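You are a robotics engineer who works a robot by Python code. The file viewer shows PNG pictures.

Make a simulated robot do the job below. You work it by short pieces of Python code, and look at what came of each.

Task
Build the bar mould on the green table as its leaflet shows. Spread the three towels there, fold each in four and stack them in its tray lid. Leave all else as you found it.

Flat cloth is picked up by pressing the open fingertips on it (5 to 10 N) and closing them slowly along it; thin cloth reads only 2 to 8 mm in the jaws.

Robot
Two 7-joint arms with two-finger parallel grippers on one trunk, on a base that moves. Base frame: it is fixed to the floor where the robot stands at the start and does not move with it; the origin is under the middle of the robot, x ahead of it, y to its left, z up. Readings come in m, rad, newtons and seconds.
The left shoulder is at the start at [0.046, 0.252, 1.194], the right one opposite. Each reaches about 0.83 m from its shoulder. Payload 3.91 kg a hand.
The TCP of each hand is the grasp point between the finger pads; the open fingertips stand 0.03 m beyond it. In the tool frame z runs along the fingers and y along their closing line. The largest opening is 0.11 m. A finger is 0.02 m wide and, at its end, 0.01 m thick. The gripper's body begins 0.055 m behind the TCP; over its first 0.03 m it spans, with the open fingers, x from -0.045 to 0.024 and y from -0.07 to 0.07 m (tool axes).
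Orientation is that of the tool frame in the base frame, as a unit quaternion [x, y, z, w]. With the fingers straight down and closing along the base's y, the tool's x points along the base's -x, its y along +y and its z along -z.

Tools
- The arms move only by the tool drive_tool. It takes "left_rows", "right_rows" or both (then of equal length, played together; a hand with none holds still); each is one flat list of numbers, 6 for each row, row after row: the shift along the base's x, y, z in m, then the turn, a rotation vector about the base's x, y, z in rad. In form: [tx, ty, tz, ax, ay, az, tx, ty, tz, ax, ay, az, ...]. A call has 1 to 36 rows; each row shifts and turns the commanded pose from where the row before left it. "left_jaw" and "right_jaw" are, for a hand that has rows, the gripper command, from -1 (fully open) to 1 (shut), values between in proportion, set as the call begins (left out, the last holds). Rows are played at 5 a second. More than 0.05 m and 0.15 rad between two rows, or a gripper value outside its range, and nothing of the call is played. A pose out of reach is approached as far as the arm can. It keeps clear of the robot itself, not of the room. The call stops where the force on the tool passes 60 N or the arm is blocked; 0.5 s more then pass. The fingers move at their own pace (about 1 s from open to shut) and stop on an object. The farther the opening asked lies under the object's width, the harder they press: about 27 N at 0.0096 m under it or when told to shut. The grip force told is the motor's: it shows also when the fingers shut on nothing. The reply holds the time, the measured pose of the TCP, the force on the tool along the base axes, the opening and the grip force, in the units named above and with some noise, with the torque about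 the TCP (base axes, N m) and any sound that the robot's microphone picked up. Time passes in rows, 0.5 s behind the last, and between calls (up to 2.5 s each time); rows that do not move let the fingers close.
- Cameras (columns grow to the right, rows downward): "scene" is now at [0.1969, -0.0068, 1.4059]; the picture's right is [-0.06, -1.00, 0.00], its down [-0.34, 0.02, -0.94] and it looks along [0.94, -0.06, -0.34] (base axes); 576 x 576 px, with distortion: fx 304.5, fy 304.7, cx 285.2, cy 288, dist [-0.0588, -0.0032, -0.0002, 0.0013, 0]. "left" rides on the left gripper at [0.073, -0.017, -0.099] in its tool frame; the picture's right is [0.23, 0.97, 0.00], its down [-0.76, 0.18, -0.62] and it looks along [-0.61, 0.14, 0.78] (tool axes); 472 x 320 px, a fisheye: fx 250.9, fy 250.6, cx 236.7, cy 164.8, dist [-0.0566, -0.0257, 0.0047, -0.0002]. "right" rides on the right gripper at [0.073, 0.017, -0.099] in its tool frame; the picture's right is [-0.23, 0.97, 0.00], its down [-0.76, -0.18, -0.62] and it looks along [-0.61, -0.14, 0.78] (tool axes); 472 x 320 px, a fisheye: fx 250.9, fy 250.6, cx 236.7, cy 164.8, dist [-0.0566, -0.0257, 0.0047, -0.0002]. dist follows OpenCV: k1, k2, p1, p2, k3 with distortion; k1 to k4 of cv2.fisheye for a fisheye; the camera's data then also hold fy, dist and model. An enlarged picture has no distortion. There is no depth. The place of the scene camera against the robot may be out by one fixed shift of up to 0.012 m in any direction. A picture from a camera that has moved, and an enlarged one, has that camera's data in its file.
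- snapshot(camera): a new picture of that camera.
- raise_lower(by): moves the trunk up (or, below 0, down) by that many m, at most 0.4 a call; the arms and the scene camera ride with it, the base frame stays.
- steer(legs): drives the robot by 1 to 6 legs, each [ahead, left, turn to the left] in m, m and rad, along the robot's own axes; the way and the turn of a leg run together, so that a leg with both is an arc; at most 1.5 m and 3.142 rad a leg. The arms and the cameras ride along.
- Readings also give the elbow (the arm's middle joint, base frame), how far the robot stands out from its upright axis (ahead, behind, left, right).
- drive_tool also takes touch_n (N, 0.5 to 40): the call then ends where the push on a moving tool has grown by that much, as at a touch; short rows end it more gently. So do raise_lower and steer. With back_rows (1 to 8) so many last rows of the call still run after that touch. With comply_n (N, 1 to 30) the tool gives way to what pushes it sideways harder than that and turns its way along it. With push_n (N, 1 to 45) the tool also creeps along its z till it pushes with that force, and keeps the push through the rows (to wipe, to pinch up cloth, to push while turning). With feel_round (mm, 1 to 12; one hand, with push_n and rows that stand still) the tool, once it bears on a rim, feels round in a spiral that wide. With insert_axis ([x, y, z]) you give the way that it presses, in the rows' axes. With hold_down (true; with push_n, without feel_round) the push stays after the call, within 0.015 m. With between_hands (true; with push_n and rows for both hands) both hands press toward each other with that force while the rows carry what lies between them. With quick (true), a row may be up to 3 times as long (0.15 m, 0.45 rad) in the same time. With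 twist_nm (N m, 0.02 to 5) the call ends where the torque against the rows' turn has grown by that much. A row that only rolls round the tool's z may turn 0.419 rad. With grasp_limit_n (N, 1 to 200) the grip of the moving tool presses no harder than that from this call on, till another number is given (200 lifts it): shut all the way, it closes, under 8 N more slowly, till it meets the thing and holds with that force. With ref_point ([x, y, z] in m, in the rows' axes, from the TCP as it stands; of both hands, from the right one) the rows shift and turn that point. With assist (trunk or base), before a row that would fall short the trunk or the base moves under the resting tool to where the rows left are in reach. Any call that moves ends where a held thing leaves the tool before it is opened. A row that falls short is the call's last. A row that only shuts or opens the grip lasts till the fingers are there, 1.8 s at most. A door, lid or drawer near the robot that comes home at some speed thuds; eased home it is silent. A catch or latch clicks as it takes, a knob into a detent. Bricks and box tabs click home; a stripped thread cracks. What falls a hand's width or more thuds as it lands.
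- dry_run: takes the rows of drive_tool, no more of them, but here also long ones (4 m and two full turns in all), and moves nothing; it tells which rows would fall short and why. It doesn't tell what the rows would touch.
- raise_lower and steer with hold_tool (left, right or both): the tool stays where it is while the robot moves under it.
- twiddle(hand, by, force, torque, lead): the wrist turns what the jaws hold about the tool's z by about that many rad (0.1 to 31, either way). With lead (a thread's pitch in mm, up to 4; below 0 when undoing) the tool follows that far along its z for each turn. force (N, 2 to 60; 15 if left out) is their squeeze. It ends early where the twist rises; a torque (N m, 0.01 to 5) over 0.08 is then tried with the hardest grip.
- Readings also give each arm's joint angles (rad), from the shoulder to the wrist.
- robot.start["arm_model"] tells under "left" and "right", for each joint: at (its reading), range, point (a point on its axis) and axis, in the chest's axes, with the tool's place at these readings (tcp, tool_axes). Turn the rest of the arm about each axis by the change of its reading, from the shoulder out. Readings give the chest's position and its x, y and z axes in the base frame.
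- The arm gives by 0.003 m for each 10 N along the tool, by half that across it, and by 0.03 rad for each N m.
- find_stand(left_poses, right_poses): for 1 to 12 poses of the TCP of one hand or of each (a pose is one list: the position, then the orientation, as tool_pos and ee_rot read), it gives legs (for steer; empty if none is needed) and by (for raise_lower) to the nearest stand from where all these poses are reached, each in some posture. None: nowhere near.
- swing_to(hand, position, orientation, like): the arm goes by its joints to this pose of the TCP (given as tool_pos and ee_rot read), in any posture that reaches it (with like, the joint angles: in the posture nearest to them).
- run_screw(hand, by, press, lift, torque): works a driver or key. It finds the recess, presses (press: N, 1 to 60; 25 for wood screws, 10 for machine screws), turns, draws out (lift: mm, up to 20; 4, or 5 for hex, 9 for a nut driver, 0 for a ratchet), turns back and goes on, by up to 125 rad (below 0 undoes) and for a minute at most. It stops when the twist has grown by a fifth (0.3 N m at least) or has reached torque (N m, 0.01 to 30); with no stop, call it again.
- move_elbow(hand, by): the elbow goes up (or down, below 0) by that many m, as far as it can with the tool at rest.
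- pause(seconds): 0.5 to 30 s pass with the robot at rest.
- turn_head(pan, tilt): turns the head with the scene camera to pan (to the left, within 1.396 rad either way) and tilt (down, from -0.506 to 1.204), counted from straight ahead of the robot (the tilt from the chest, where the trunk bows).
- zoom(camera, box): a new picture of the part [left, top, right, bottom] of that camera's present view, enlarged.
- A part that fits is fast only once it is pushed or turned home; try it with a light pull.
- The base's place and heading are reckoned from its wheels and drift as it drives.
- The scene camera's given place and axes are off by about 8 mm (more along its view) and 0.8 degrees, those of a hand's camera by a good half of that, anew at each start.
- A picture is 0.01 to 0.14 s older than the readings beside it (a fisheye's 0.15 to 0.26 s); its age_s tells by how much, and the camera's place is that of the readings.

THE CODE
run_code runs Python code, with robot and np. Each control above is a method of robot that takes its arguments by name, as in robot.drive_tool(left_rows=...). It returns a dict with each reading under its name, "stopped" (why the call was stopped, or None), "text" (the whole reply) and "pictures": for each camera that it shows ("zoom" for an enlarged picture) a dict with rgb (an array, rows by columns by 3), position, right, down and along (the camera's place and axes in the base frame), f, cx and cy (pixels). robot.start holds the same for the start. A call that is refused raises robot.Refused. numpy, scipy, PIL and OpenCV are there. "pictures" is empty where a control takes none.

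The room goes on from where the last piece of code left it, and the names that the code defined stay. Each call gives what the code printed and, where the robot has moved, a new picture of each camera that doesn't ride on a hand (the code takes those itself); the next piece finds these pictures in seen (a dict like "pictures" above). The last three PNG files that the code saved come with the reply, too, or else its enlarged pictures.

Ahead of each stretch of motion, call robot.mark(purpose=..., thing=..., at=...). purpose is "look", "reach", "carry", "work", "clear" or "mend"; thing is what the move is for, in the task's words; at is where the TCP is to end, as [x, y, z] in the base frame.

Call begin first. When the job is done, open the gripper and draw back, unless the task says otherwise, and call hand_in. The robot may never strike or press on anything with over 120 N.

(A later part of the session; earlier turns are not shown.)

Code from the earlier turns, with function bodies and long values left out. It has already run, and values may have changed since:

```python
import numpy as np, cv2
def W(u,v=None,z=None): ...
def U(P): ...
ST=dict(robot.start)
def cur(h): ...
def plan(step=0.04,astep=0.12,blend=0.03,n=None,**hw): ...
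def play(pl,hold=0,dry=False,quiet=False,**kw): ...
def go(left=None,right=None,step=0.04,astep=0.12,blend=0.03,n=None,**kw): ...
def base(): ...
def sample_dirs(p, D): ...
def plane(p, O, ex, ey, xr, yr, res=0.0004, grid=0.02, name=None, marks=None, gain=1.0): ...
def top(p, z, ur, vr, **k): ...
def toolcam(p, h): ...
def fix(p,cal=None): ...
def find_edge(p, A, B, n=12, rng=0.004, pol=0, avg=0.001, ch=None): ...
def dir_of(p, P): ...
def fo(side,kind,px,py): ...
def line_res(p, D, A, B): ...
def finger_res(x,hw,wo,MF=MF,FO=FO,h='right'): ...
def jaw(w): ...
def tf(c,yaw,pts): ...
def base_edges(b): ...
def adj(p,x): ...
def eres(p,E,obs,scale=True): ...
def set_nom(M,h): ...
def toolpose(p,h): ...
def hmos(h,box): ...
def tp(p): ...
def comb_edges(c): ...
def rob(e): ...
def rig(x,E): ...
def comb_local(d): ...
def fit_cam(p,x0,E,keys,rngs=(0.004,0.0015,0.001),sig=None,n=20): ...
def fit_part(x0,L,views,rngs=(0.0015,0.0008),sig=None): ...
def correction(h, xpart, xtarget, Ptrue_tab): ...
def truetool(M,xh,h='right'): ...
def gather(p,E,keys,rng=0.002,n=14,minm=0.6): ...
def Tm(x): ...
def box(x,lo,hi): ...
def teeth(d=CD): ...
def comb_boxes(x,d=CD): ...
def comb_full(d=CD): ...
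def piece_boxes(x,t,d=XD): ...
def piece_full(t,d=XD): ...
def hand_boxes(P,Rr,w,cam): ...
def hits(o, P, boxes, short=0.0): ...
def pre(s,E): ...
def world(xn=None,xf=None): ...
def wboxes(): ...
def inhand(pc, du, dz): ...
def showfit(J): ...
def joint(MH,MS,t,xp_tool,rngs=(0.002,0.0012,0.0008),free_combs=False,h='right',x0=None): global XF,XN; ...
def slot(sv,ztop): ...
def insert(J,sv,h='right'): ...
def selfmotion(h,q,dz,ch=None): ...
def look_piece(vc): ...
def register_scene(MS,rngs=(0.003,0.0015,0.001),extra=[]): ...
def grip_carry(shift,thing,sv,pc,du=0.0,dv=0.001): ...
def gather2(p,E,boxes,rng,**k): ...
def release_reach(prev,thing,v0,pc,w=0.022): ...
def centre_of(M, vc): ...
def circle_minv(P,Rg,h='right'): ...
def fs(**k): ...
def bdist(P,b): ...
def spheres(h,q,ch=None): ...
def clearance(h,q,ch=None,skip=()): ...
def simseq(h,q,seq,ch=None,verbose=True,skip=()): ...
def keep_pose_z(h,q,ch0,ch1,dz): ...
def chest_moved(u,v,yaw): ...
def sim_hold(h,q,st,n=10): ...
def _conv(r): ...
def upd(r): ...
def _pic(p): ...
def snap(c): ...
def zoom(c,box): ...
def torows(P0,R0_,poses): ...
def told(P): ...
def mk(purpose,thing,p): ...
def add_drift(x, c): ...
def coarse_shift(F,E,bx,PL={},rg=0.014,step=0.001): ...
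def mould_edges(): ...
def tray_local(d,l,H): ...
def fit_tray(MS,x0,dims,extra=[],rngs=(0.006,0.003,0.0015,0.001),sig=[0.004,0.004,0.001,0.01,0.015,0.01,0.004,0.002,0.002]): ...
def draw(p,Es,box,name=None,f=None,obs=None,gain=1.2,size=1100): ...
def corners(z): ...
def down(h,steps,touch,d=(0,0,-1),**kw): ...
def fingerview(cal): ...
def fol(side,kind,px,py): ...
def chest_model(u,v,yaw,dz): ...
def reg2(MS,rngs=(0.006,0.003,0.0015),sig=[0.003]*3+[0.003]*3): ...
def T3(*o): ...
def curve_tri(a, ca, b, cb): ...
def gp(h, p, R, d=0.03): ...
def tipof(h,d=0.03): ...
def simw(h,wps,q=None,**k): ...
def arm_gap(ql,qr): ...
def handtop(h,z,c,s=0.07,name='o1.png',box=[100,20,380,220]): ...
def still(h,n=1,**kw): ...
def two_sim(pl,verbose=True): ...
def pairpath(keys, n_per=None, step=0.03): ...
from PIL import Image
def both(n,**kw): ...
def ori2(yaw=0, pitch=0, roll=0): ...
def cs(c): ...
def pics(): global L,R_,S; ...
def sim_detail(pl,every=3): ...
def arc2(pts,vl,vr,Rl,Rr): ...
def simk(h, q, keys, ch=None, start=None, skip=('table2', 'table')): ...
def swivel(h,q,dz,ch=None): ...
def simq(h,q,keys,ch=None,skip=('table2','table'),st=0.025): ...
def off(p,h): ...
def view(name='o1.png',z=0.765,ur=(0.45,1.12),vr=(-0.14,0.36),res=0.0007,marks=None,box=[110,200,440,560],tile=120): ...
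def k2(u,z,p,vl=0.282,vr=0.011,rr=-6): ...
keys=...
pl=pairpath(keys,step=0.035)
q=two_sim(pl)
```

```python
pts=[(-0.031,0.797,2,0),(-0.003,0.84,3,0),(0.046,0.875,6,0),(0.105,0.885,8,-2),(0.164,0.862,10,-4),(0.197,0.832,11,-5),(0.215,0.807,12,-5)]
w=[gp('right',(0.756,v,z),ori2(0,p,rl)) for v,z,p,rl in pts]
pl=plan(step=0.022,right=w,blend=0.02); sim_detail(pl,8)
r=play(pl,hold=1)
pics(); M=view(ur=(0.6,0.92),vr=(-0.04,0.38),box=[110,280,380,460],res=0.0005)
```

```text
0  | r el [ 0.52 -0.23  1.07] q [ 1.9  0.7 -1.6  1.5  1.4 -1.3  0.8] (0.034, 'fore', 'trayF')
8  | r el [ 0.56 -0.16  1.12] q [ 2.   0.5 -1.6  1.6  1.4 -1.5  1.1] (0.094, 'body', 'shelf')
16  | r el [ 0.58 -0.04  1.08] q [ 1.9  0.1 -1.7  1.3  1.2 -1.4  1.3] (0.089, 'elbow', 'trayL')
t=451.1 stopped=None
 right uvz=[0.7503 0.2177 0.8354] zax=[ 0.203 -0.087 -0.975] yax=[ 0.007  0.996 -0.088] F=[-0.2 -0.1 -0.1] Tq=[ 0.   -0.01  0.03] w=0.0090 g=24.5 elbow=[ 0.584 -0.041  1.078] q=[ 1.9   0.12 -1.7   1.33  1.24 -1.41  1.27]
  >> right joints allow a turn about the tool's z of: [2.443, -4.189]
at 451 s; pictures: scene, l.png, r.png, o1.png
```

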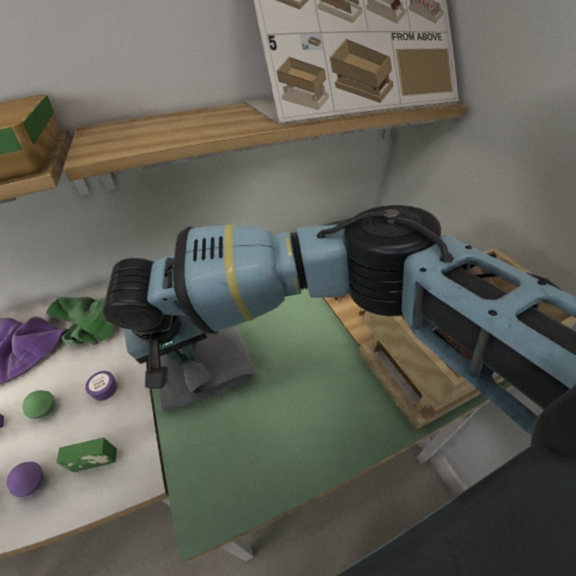

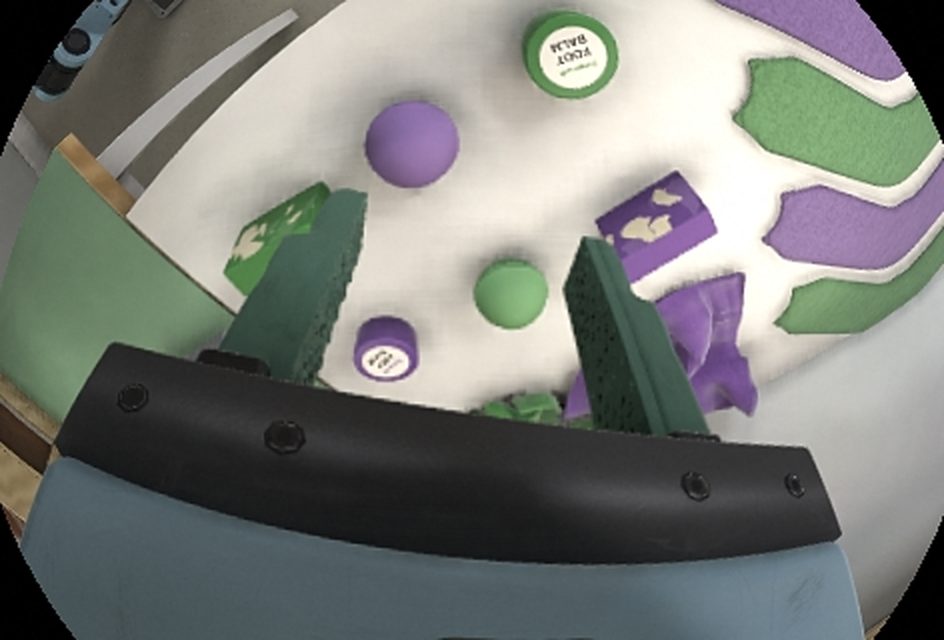

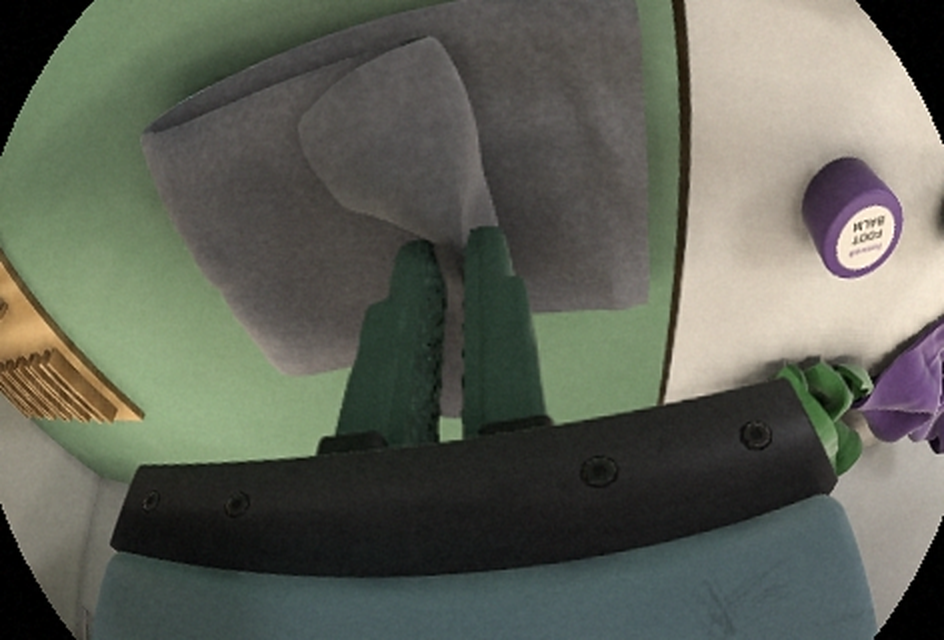

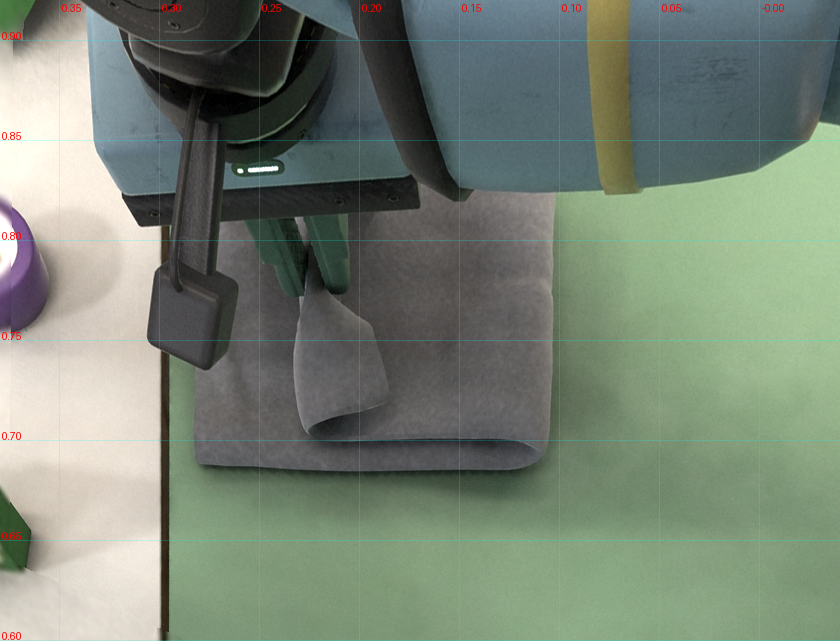

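```python
w=[gp('right',(0.755,v,z),ori2(0,p,rl)) for v,z,p,rl in [(0.212,0.790,12,-4),(0.24,0.788,13,-2),(0.284,0.788,14,0),(0.29,0.835,14,0),(0.23,0.85,11,0)]]
pl=plan(step=0.015,right=w,blend=0.008); pl['right']=[cur('right')]*2+pl['right']
r=play(pl,right_jaw=jaw(0.045),quiet=True)
mk('reach','folded grey towel',(0.755,0.151,0.805))
r=go(right=[gp('right',(0.757,0.153,0.822),ori2(0,7,0))],step=0.03,hold=2,right_jaw=jaw(0.075))
pics(); M=view(ur=(0.6,0.92),vr=(-0.04,0.38),box=[110,280,380,460],res=0.0005)
handtop('right',0.778,(0.76,0.19),s=0.12,name='o3.png',box=[90,0,420,220])
```

```text
t=456.5 stopped=None
 right uvz=[0.7534 0.1528 0.8508] zax=[ 0.126 -0.003 -0.992] yax=[ 0.003  1.    -0.003] F=[-0.4 -0.2  0. ] Tq=[ 0.02 -0.05  0.01] w=0.0749 g=0.1 elbow=[ 0.577 -0.111  1.083] q=[ 1.91  0.33 -1.64  1.46  1.34 -1.39  1.16]
  >> left_mean force: [-0.09, 0.13, 0.19] | right_mean force: [-0.28, -0.41, -0.11] | right joints allow a turn about the tool's z of: [1.92, -4.189]
at 457 s; pictures: scene, r.png, o1.png, o3.png
```

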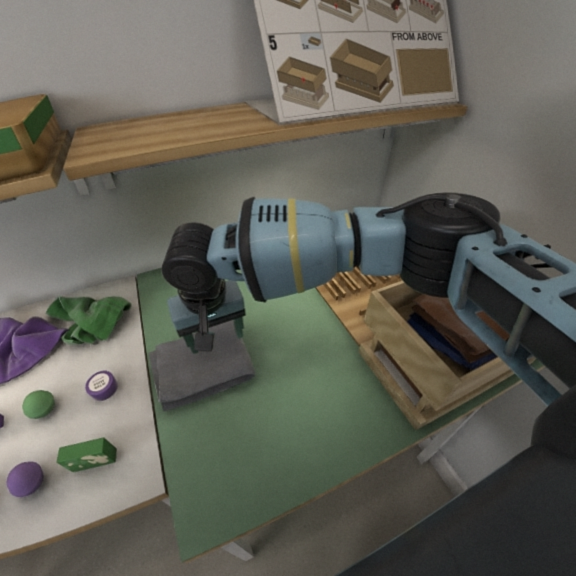

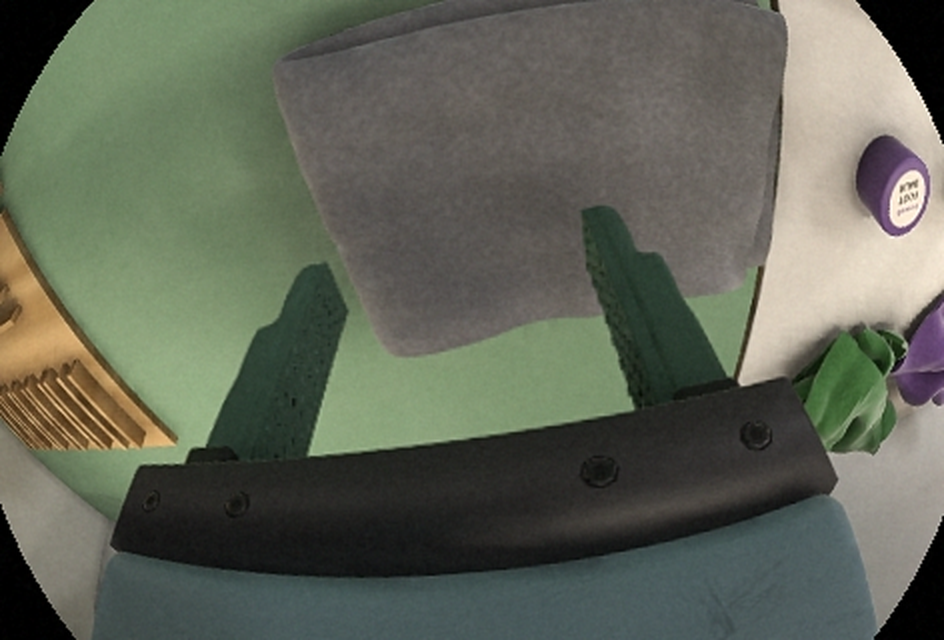

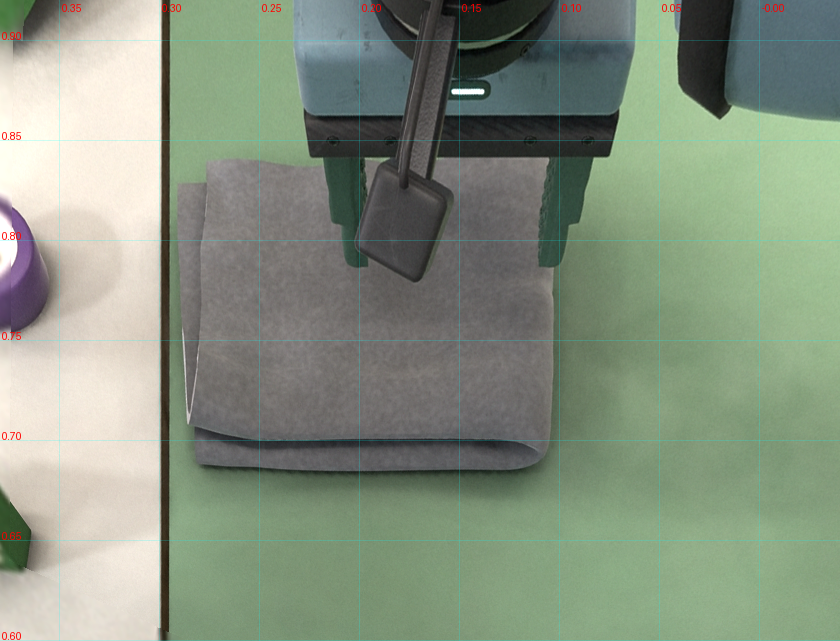

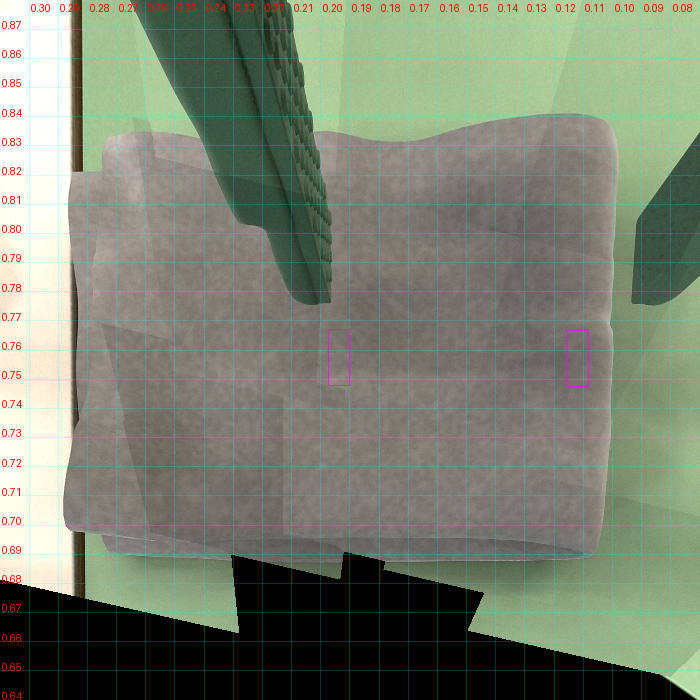

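```python
r=go(right=[gp('right',(0.757,0.1495,0.781),ori2(0,5,0))],step=0.02,quiet=True)
r=still('right',6,push_n=8); print(tipof('right'))
if ST['right_force'][2]>5:
    r=still('right',6,right_jaw=1,push_n=8); print(tipof('right'))
lay=[('l1',(0.757,0.155,0.83),ori2(0,6,0)),('l2',(0.735,0.13,0.945),ori2(0,8,0)),('l3',(0.655,0.0,1.06),ori2(0,10,5)),('a',(0.59,-0.11,1.075),ori2(0,8,8)),('b',(0.572,-0.185,1.065),ori2(0,4,8)),('c',(0.572,-0.195,1.028),ori2(0,1,4))]
simk('right',ST['right_joint angles'],lay)
if ST['right_gripper_width']>0.014:
    mk('carry','folded grey towel',(0.574,-0.30,0.95))
    r=go(right=[gp('right',k[1],k[2]) for k in lay],step=0.03,hold=2)
pics(); z=zoom('scene',[340,180,576,416]); Image.fromarray(np.clip(z['rgb']*1.5,0,255).astype(np.uint8)).resize((900,900),Image.LANCZOS).save('z.png')
```

```text
t=458.9 stopped=None
 right uvz=[0.7555 0.1503 0.8041] zax=[ 0.087 -0.003 -0.996] yax=[ 0.002  1.    -0.003] F=[-1.2 -1.2  7.3] Tq=[0.1  0.   0.03] w=0.0742 g=0.0 elbow=[ 0.574 -0.101  1.056] q=[ 1.83  0.3  -1.66  1.36  1.32 -1.34  1.11]
  >> left_mean force: [-0.22, 0.12, 0.04] | right_mean force: [-0.46, -0.13, 3.51] | right joints allow a turn about the tool's z of: [1.92, -4.014]
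[0.7581 0.1502 0.7742]
t=461.6 stopped=None
 right uvz=[0.756  0.1508 0.8046] zax=[ 0.089 -0.002 -0.996] yax=[-0.001  1.    -0.002] F=[ 0.  -0.4  8. ] Tq=[ 0.1   0.01 -0.06] w=0.0166 g=26.7 elbow=[ 0.573 -0.1    1.056] q=[ 1.83  0.3  -1.65  1.35  1.31 -1.35  1.1 ]
  >> left_mean force: [-0.23, 0.14, 0.07] | right_mean force: [-0.17, -0.51, 8.42] | right joints allow a turn about the tool's z of: [1.92, -4.014]
[0.7587 0.1507 0.7747]
l1       el [ 0.576 -0.108  1.083] q [ 1.91  0.32 -1.61  1.44  1.36 -1.43  1.14] clr (0.061, 'elbow', 'trayL') err 0.000 marg 0.58
l2       el [ 0.568 -0.146  1.141] q [ 2.08  0.44 -1.52  1.64  1.48 -1.59  1.2 ] clr (0.089, 'body', 'shelf') err 0.000 marg 0.42
l3       el [ 0.478 -0.276  1.179] q [ 2.24  0.91 -1.33  2.02  1.73 -1.72  1.15] clr (0.095, 'body', 'shelf') err 0.000 marg 0.29
a        el [ 0.368 -0.345  1.162] q [ 2.25  1.3  -1.24  2.14  1.89 -1.78  0.92] clr (0.064, 'elbow', 'wallR') err 0.000 marg 0.23
b        el [ 0.319 -0.36   1.15 ] q [ 2.22  1.46 -1.25  2.05  1.9  -1.85  0.68] clr (0.049, 'elbow', 'wallR') err 0.000 marg 0.16
c        el [ 0.319 -0.36   1.145] q [ 2.16  1.46 -1.31  2.07  1.82 -1.84  0.66] clr (0.049, 'elbow', 'wallR') err 0.000 marg 0.16
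t=466.5 stopped=None
 right uvz=[ 0.5707 -0.1984  1.0532] zax=[ 0.015  0.073 -0.997] yax=[0.002 0.997 0.073] F=[-0.1 -0.1 -0.5] Tq=[ 0.03 -0.03 -0.01] w=0.0160 g=26.0 elbow=[ 0.317 -0.361  1.141] q=[ 2.1   1.47 -1.25  2.07  1.81 -1.83  0.65]
  >> left_mean force: [0.16, 0.07, 0.25] | right_mean force: [-0.07, -0.14, -0.69] | right joints allow a turn about the tool's z of: [2.269, -3.665]
at 467 s; pictures: scene, l.png, r.png, z.png
```

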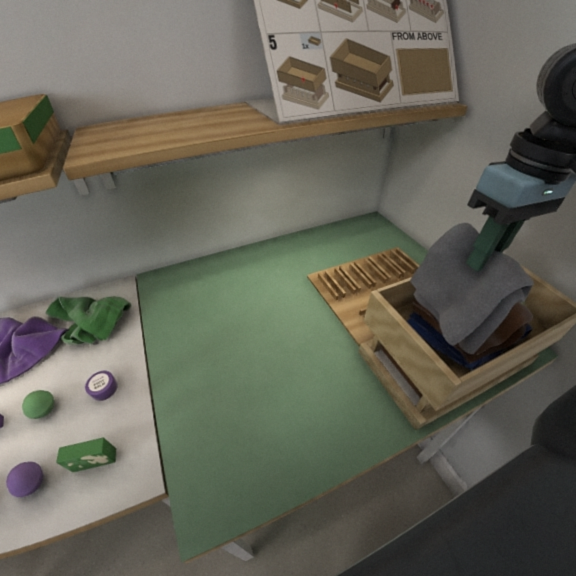

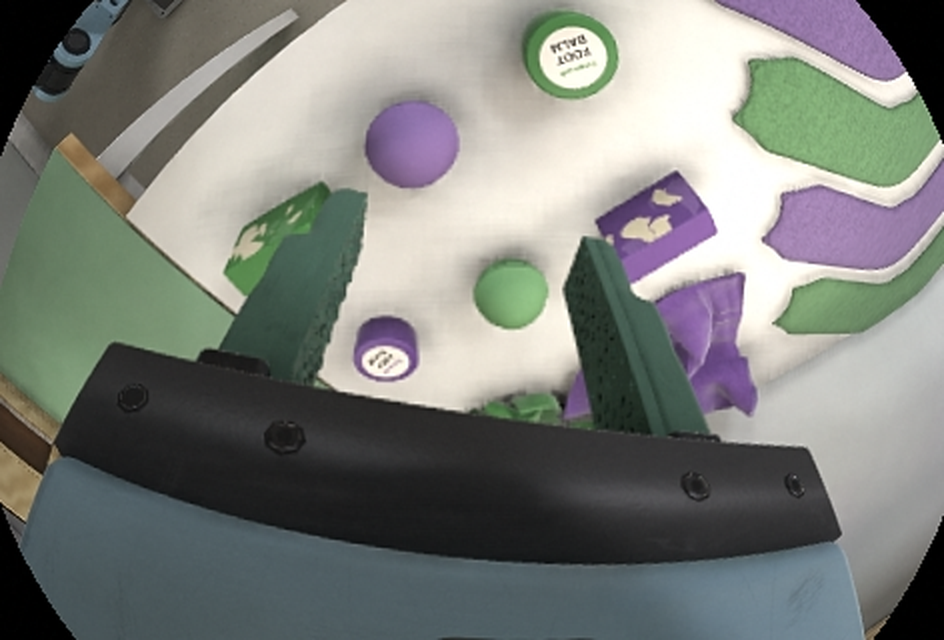

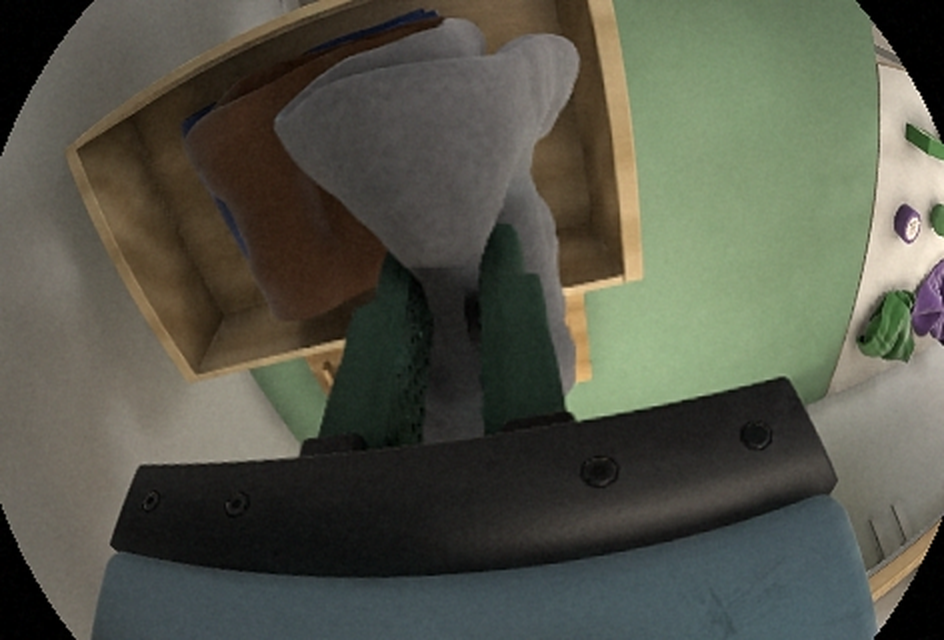

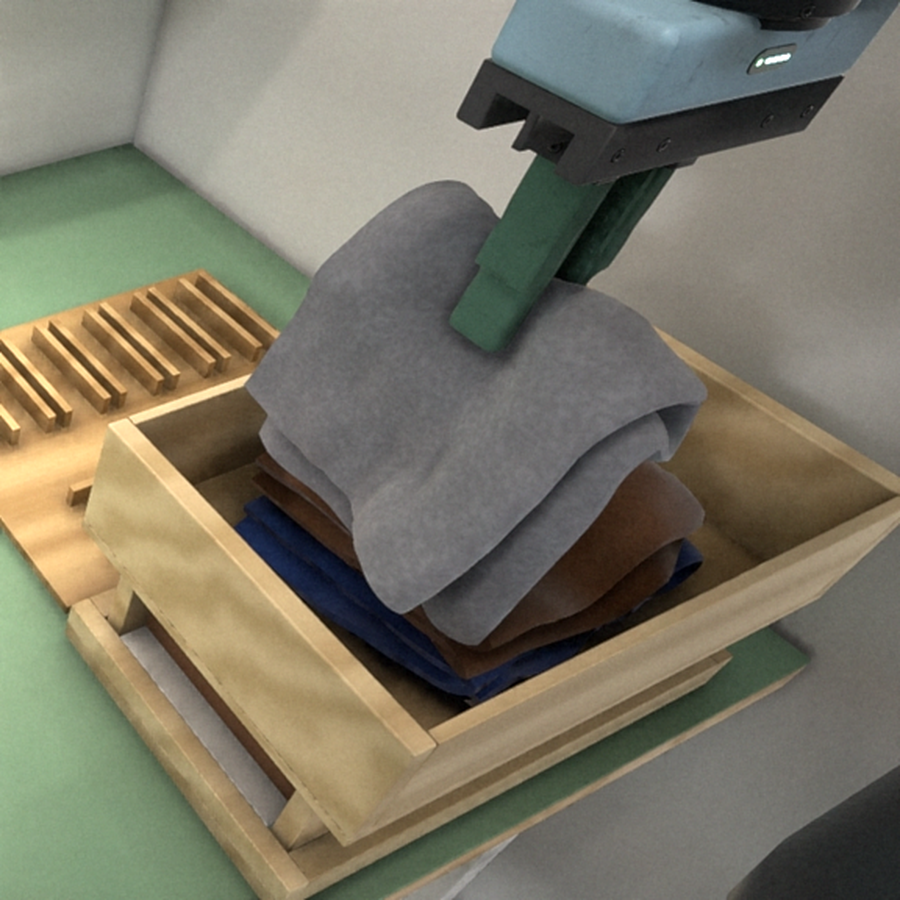

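```python
import inspect
print(tipof('right'))
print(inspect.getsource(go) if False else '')
z=zoom('scene',[330,200,576,446])
pics()
```

```text
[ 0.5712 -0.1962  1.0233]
at 467 s; pictures: l.png, r.png
```

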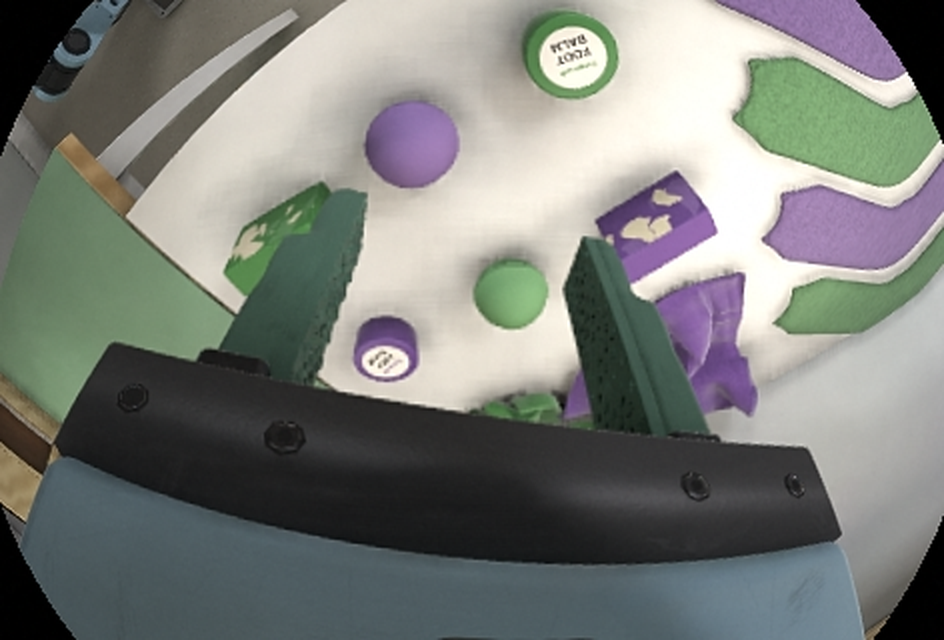

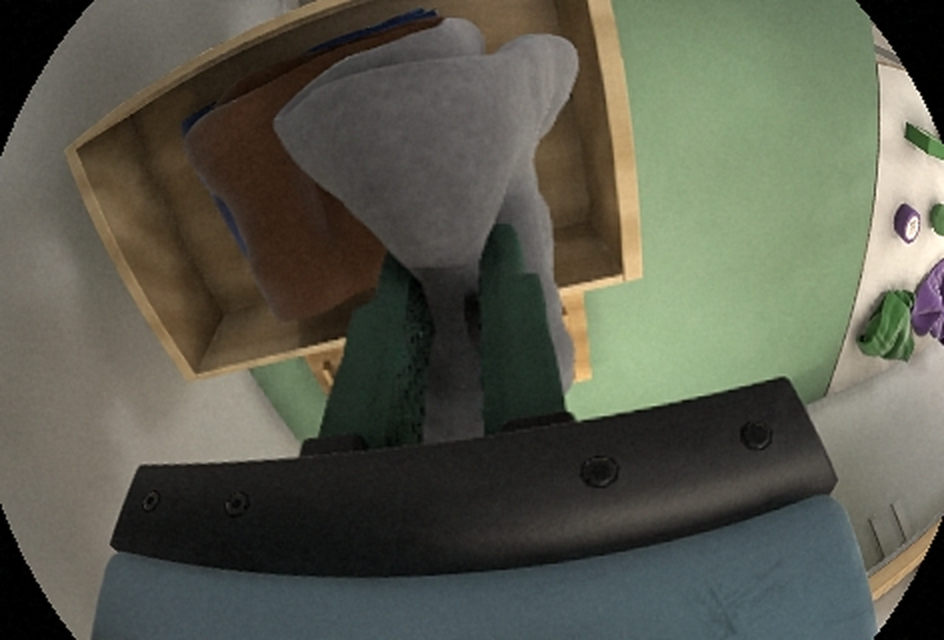

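```python
z=zoom('scene',[330,200,576,446])
print(type(z))
```

```text
<class 'dict'>
at 467 s; pictures: 2271_zoom.png
```

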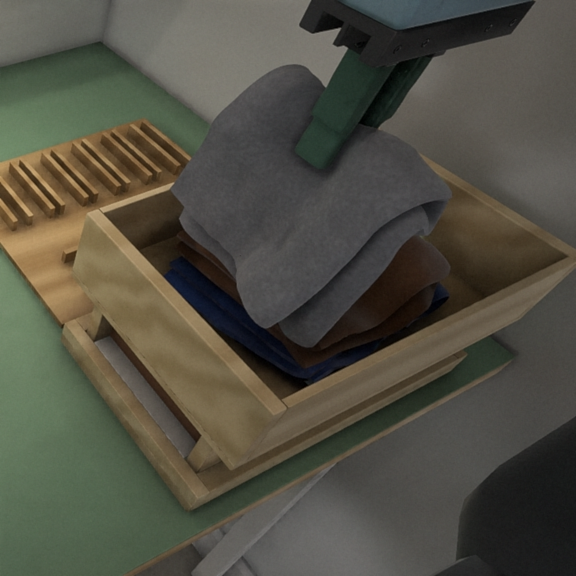

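```python
mk('carry','grey towel',(0.574,-0.302,0.921))
ks=[((0.574,-0.218,0.993),ori2(0,-1,1)),((0.574,-0.27,0.941),ori2(0,-3,0)),((0.574,-0.302,0.921),ori2(0,-3,0))]
r=go(right=[gp('right',*k) for k in ks],step=0.018,blend=0.015,hold=2)
print(tipof('right'))
try: print(r['text'])
except Exception as e: print(r)
pics()
z=zoom('scene',[355,225,565,435])
```

```text
t=469.9 stopped=None
 right uvz=[ 0.5758 -0.301   0.9517] zax=[-0.056 -0.003 -0.998] yax=[ 0.002  1.    -0.003] F=[-0.1  1.2  2.3] Tq=[ 0.17 -0.01 -0.02] w=0.0160 g=25.0 elbow=[ 0.285 -0.366  1.13 ] q=[ 1.88  1.57 -1.36  1.88  1.6  -1.66  0.31]
  >> left_mean force: [0.03, 0.07, 0.21] | right_mean force: [0.13, 1.03, 1.99] | right joints allow a turn about the tool's z of: [2.618, -3.316]
[ 0.5741 -0.3011  0.9217]
time: 469.9
left_tool_pos: [0.7675, 0.3102, 0.9512]
left_ee_rot: [0.518, 0.851, 0.021, 0.082]
left_force: [0.1, 0.1, 0.2]
left_mean force: [0.03, 0.07, 0.21]
left_torque: [-0.02, 0.01, 0.0]
left_gripper_width: 0.0605
left_grip_force: 0.0
left_joint angles: [1.772, 1.148, -1.213, 2.154, 1.391, -1.625, 0.178]
left_elbow: [0.6231, 0.6029, 1.095]
right_tool_pos: [0.4577, -0.4618, 0.9517]
right_ee_rot: [0.154, 0.988, 0.003, -0.028]
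right_force: [0.3, 1.2, 2.3]
right_mean force: [0.13, 1.03, 1.99]
right_torque: [0.16, -0.06, -0.02]
right_gripper_width: 0.016
right_grip_force: 25.0
right_joint angles: [1.881, 1.573, -1.365, 1.88, 1.597, -1.66, 0.314]
right_elbow: [0.161, -0.436, 1.1302]
right joints allow a turn about the tool's z of: [2.618, -3.316]
trunk travel left (down, up): [-0.393, 0.121]
robot x, y, heading: [0.2472, 0.1542, -0.303]
stands out: [0.5, 0.29, 0.62, 0.64]
chest position: [0.2914, 0.1367, 1.1382]
chest axes: [[0.8465, -0.2662, -0.4611], [0.2999, 0.954, -0.0003], [0.44, -0.1381, 0.8873]]
head pan, tilt: [-0.421, 0.761]
at 470 s; pictures: scene, l.png, r.png
```

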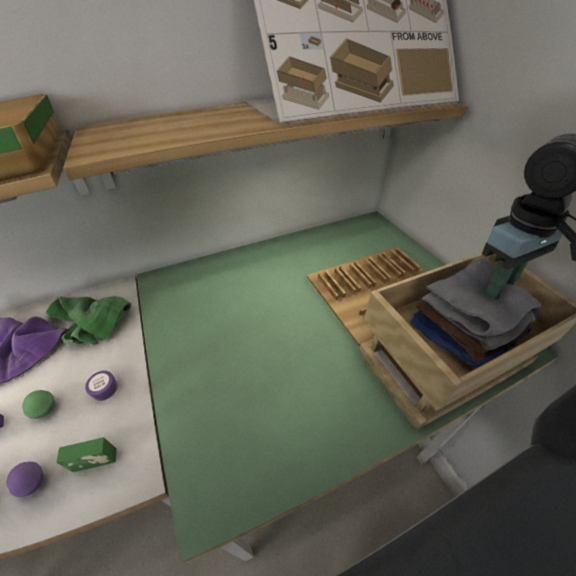

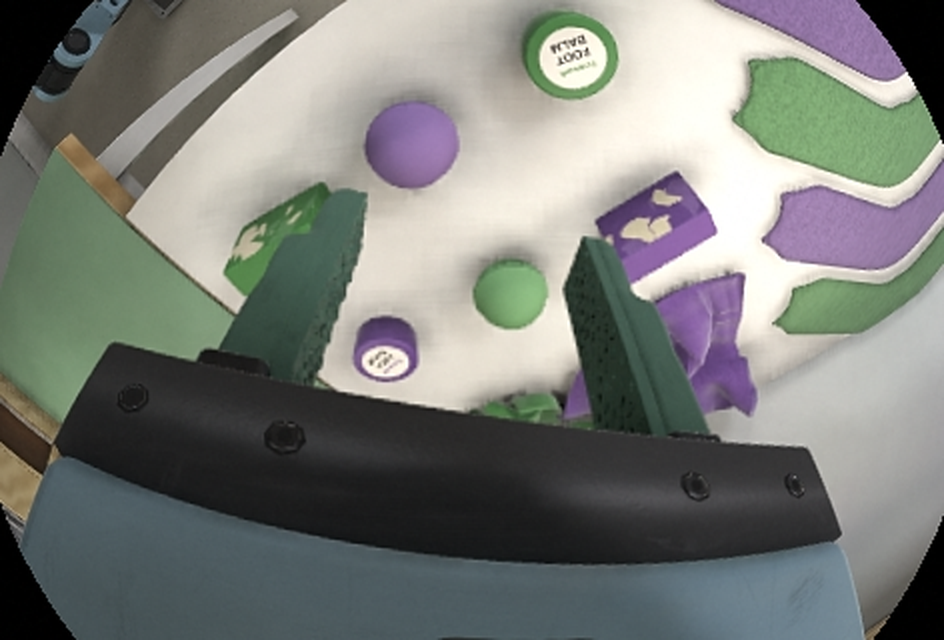

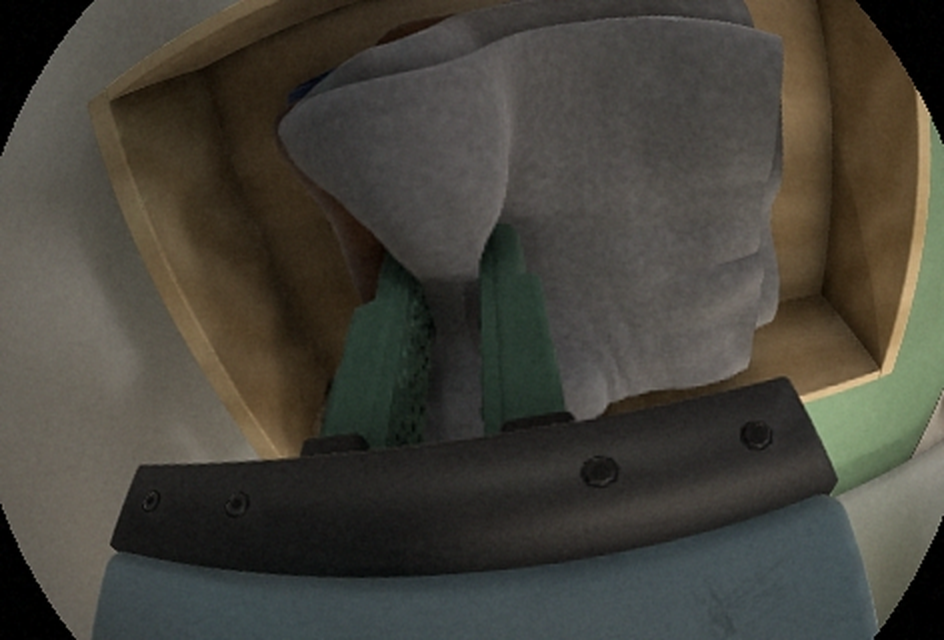

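```python
z=zoom('scene',[390,235,570,415])
```

```text
at 470 s; pictures: 2278_zoom.png
```

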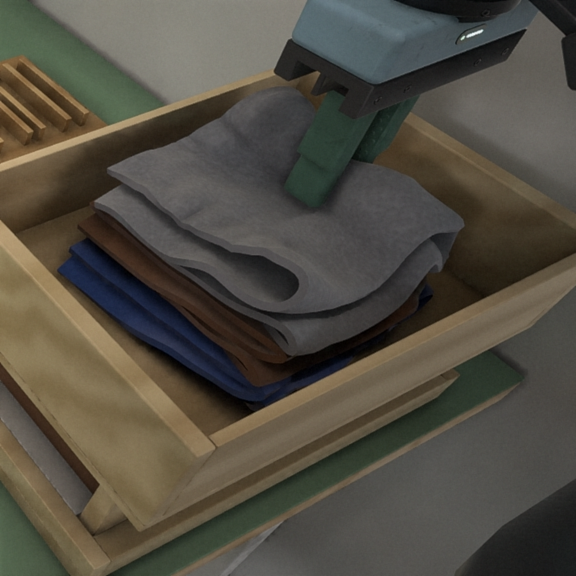

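```python
mk('clear','grey towel',(0.585,-0.28,1.01))
r=go(right=[gp('right',(0.574,-0.302,0.917),ori2(0,-3,0))],step=0.006,right_jaw=jaw(0.08),hold=3)
ks=[((0.574,-0.302,0.96),ori2(0,-3,0)),((0.585,-0.28,1.01),ori2(0,-3,0))]
r=go(right=[gp('right',*k) for k in ks],step=0.025,blend=0.015,hold=1)
pics()
z=zoom('scene',[390,235,570,415])
from PIL import Image
Image.fromarray(z['rgb']).save('z.png')
```

```text
t=470.8 stopped=None
 right uvz=[ 0.5754 -0.3029  0.9464] zax=[-0.055  0.001 -0.998] yax=[-0.006  1.     0.002] F=[ 0.2 -0.6  0.5] Tq=[0.03 0.03 0.  ] w=0.0800 g=0.1 elbow=[ 0.284 -0.366  1.13 ] q=[ 1.87  1.58 -1.37  1.88  1.6  -1.64  0.3 ]
  >> left_mean force: [0.03, 0.06, 0.22] | right_mean force: [-0.13, -0.21, 0.79] | right joints allow a turn about the tool's z of: [2.618, -3.316]
t=472.5 stopped=None
 right uvz=[ 0.5866 -0.2789  1.0397] zax=[-0.048 -0.005 -0.999] yax=[ 0.002  1.    -0.005] F=[ 0.5  0.1 -0.1] Tq=[-0.01  0.06  0.  ] w=0.0800 g=0.1 elbow=[ 0.313 -0.361  1.139] q=[ 2.    1.48 -1.23  1.86  1.67 -1.91  0.4 ]
  >> right joints allow a turn about the tool's z of: [2.618, -3.316]
at 472 s; pictures: scene, l.png, r.png, z.png
```

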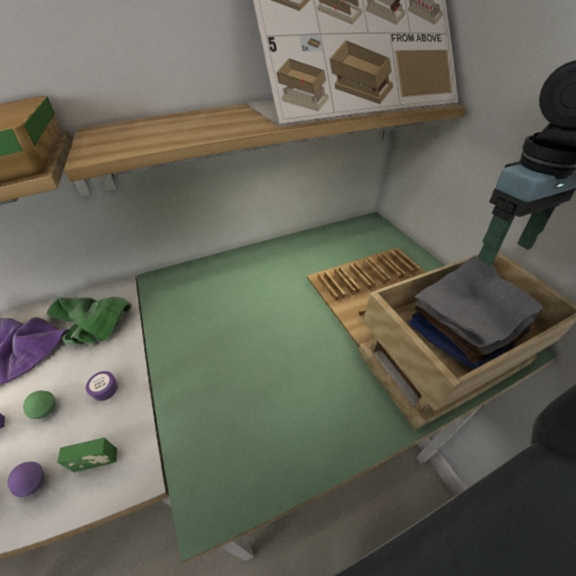

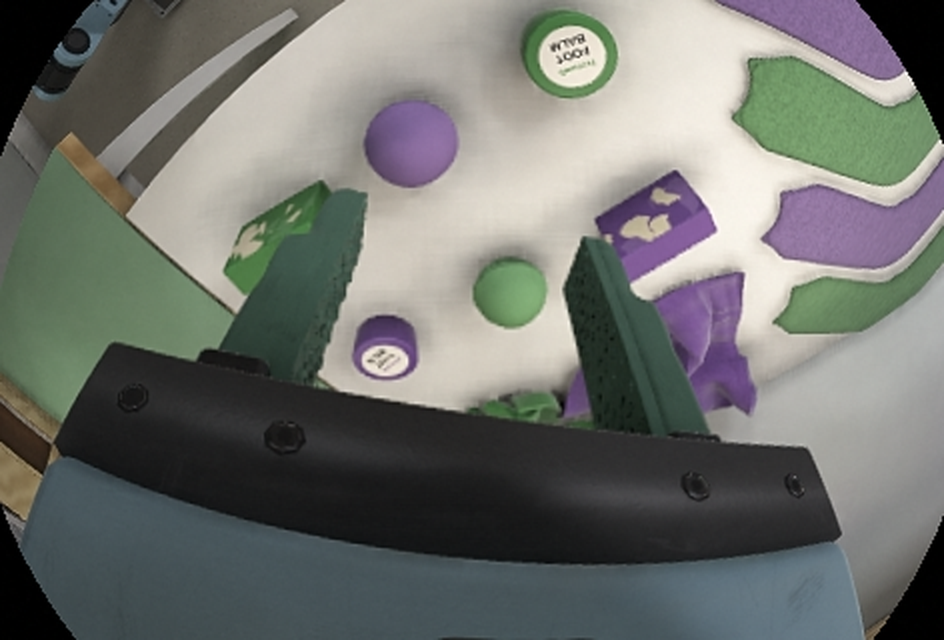

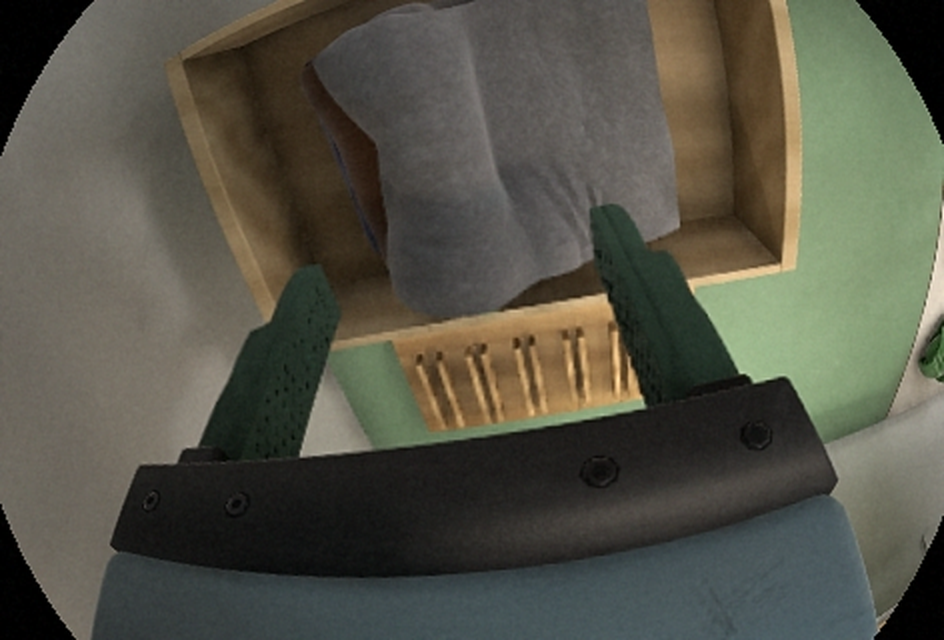

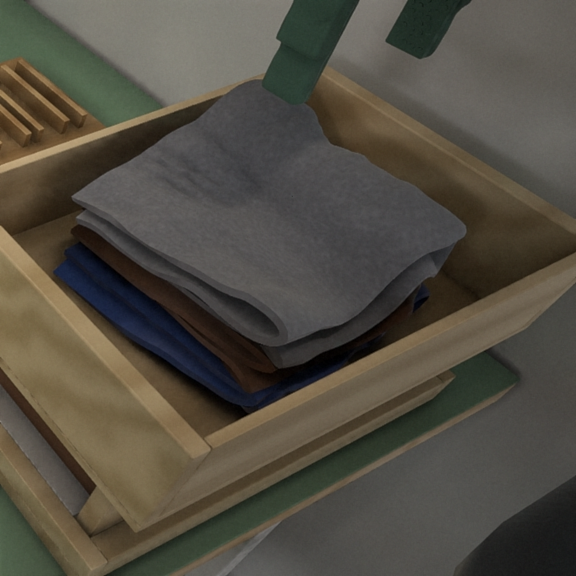

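```python
z=zoom('scene',[440,240,550,350])
z2=zoom('right',[110,0,370,180])
```

```text
at 472 s; pictures: 2286_zoom.png, 2287_zoom.png
```

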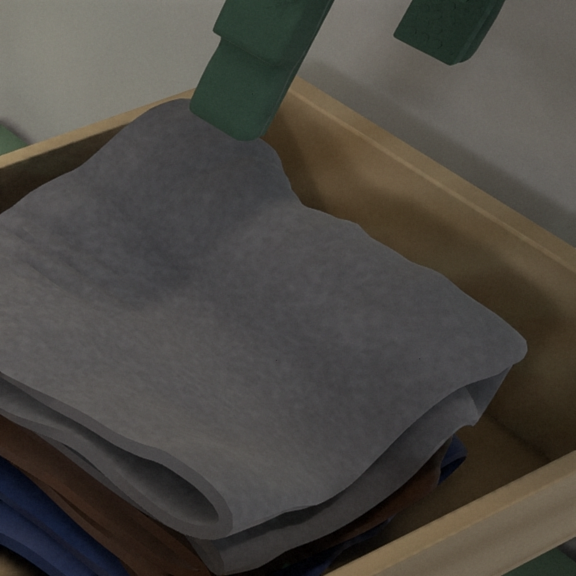

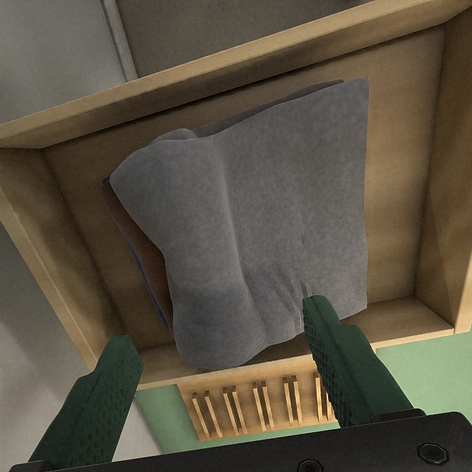

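```python
def rayz(p,c,r):
    d=np.array(p['along'])+np.array(p['right'])*(c-p['cx'])/p['f']+np.array(p['down'])*(r-p['cy'])/p['f']
    return np.array(p['position']),d/np.linalg.norm(d)
def tri2(a,b):
    A=np.zeros((3,3));B=np.zeros(3)
    for o,d in (a,b):
        M=np.eye(3)-np.outer(d,d);A+=M;B+=M@o
    X=np.linalg.solve(A,B)
    e=[np.linalg.norm(np.cross(X-o,d)) for o,d in (a,b)]
    return X,e
print(z.keys(), z['rgb'].shape, z2['rgb'].shape)
zs=zoom('scene',[390,235,570,415])
for nm,a,b in [('near right corner',(466,230),(111,178)),('near left corner',(286,343),(368,78)),('far left corner',(72,197),(366,309)),('far hump',(255,81),(215,365)),('far hump2',(310,112),(180,355)),('tray far right top',(322,70),(128,392))]:
    X,e=tri2(rayz(zs,*a),rayz(z2,*b))
    print(nm,np.round(U(X),3),np.round(e,4))
import inspect
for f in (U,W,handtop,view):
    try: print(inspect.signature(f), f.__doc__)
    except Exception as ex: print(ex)
```

```text
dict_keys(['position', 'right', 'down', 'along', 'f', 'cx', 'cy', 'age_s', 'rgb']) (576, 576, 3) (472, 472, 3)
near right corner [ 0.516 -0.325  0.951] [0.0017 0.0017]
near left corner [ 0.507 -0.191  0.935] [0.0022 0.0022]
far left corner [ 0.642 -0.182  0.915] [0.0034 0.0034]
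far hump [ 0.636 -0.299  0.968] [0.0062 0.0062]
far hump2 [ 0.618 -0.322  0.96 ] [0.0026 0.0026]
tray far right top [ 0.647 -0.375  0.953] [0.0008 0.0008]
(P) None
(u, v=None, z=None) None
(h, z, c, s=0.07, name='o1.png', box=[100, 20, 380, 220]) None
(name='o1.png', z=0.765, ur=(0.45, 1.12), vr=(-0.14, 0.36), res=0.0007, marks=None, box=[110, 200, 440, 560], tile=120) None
at 472 s; pictures: 2288_zoom.png
```

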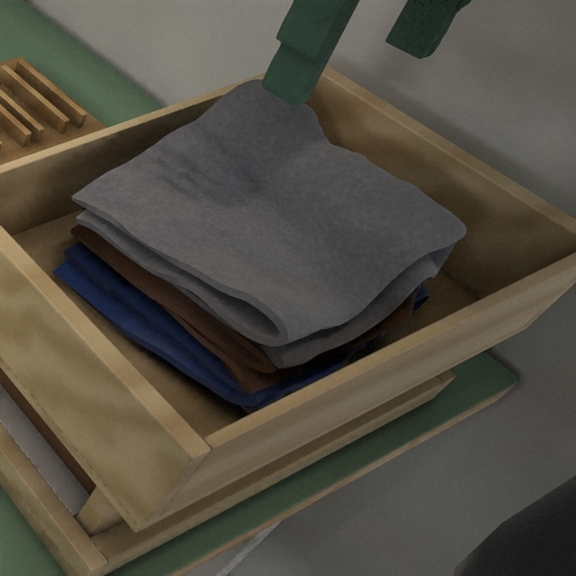

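```python
fz=fix(zs)
for nm,a,b in [('near right corner',(466,230),(111,178)),('near left corner',(286,343),(368,78)),('far left corner',(72,197),(366,309)),('far hump',(255,81),(215,365)),('far hump2',(310,112),(180,355)),('tray far right top',(322,70),(128,392))]:
    X,e=tri2(rayz(fz,*a),rayz(z2,*b))
    print(nm,np.round(U(X),3),np.round(e,4))
def onplane(p,c,r,zz):
    o,d=rayz(p,c,r);return U(o+d*(zz-o[2])/d[2])
print('tray near-left top (scene)',np.round(onplane(fz,213,447,0.923),3))
print('tray far-right top (scene)',np.round(onplane(fz,322,68,0.923),3))
for zz in (0.90,0.91,0.92,0.93,0.94,0.95):
    print(zz,'scene hump',np.round(onplane(fz,255,81,zz),3),np.round(onplane(fz,310,112,zz),3),' hand',np.round(onplane(z2,215,365,zz),3),np.round(onplane(z2,180,355,zz),3),np.round(onplane(z2,265,343,zz),3))
print('hand: tray far edge',[np.round(onplane(z2,*p,0.923),3) for p in [(140,389),(300,361),(440,338)]])
pp=snap('right') if False else None
```

```text
Traceback (most recent call last):
  File "code208", line 1, in <module>
    fz=fix(zs)
  File "code21", line 7, in fix
    c=p['cam']; x=CAL[c] if cal is None else cal; q=dict(p)
      ~^^^^^^^
KeyError: 'cam'
at 472 s; pictures: none, as the robot has not moved
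```

```python
zs=dict(zs);zs['cam']='scene'; z2=dict(z2); z2['cam']='right'
fz=fix(zs)
try:
    f2=fix(z2)
except Exception as ex:
    print('no fix right',ex); f2=z2
for nm,a,b in [('near right corner',(466,230),(111,178)),('near left corner',(286,343),(368,78)),('far left corner',(72,197),(366,309)),('far hump',(255,81),(215,365)),('far hump2',(310,112),(180,355)),('tray far right top',(322,70),(128,392))]:
    X,e=tri2(rayz(fz,*a),rayz(f2,*b))
    print(nm,np.round(U(X),3),np.round(e,4))
def onplane(p,c,r,zz):
    o,d=rayz(p,c,r);return U(o+d*(zz-o[2])/d[2])
print('tray near-left top (scene)',np.round(onplane(fz,213,447,0.923),3))
print('tray far-right top (scene)',np.round(onplane(fz,322,68,0.923),3))
for zz in (0.90,0.91,0.92,0.93,0.94,0.95):
    print(zz,'scene hump',np.round(onplane(fz,255,81,zz),3),np.round(onplane(fz,310,112,zz),3),' hand',np.round(onplane(f2,215,365,zz),3),np.round(onplane(f2,180,355,zz),3),np.round(onplane(f2,265,343,zz),3))
print('hand: tray far edge',[np.round(onplane(f2,*p,0.923),3) for p in [(140,389),(300,361),(440,338)]])
```

```text
no fix right 'tool'
near right corner [ 0.513 -0.332  0.934] [0.0006 0.0006]
near left corner [ 0.503 -0.189  0.927] [0.001 0.001]
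far left corner [ 0.639 -0.181  0.909] [0.0019 0.0019]
far hump [ 0.635 -0.301  0.959] [0.0004 0.0004]
far hump2 [ 0.617 -0.325  0.949] [0.0082 0.0082]
tray far right top [ 0.648 -0.38   0.942] [0.0069 0.0069]
tray near-left top (scene) [ 0.477 -0.116  0.923]
tray far-right top (scene) [ 0.654 -0.406  0.923]
0.9 scene hump [ 0.68  -0.387  0.9  ] [ 0.64  -0.392  0.9  ]  hand [ 0.672 -0.314  0.9  ] [ 0.655 -0.342  0.9  ] [ 0.659 -0.264  0.9  ]
0.91 scene hump [ 0.673 -0.372  0.91 ] [ 0.633 -0.378  0.91 ]  hand [ 0.666 -0.311  0.91 ] [ 0.649 -0.339  0.91 ] [ 0.654 -0.264  0.91 ]
0.92 scene hump [ 0.665 -0.358  0.92 ] [ 0.627 -0.363  0.92 ]  hand [ 0.66  -0.309  0.92 ] [ 0.643 -0.336  0.92 ] [ 0.648 -0.264  0.92 ]
0.93 scene hump [ 0.657 -0.343  0.93 ] [ 0.62  -0.348  0.93 ]  hand [ 0.653 -0.307  0.93 ] [ 0.638 -0.332  0.93 ] [ 0.642 -0.264  0.93 ]
0.94 scene hump [ 0.65  -0.329  0.94 ] [ 0.614 -0.334  0.94 ]  hand [ 0.647 -0.305  0.94 ] [ 0.632 -0.329  0.94 ] [ 0.636 -0.263  0.94 ]
0.95 scene hump [ 0.642 -0.314  0.95 ] [ 0.607 -0.319  0.95 ]  hand [ 0.641 -0.303  0.95 ] [ 0.626 -0.326  0.95 ] [ 0.63  -0.263  0.95 ]
hand: tray far edge [array([ 0.668, -0.382,  0.923]), array([ 0.67 , -0.238,  0.923]), array([ 0.672, -0.128,  0.923])]
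at 472 s; pictures: none, as the robot has not moved
```

```python
import cv2
def enh(a,s=2):
    a=cv2.GaussianBlur(a,(0,0),1.0).astype(float)
    lo,hi=np.percentile(a,2),np.percentile(a,93)
    a=np.clip((a-lo)/(hi-lo),0,1)**0.9*255
    return cv2.resize(a.astype(np.uint8),None,fx=s,fy=s,interpolation=cv2.INTER_CUBIC)
a=zoom('scene',[430,245,545,360]); b=zoom('right',[140,0,350,170])
Image.fromarray(enh(a['rgb'],1.6)).save('a.png'); Image.fromarray(enh(b['rgb'],1.9)).save('b.png')
```

```text
at 472 s; pictures: a.png, b.png
```

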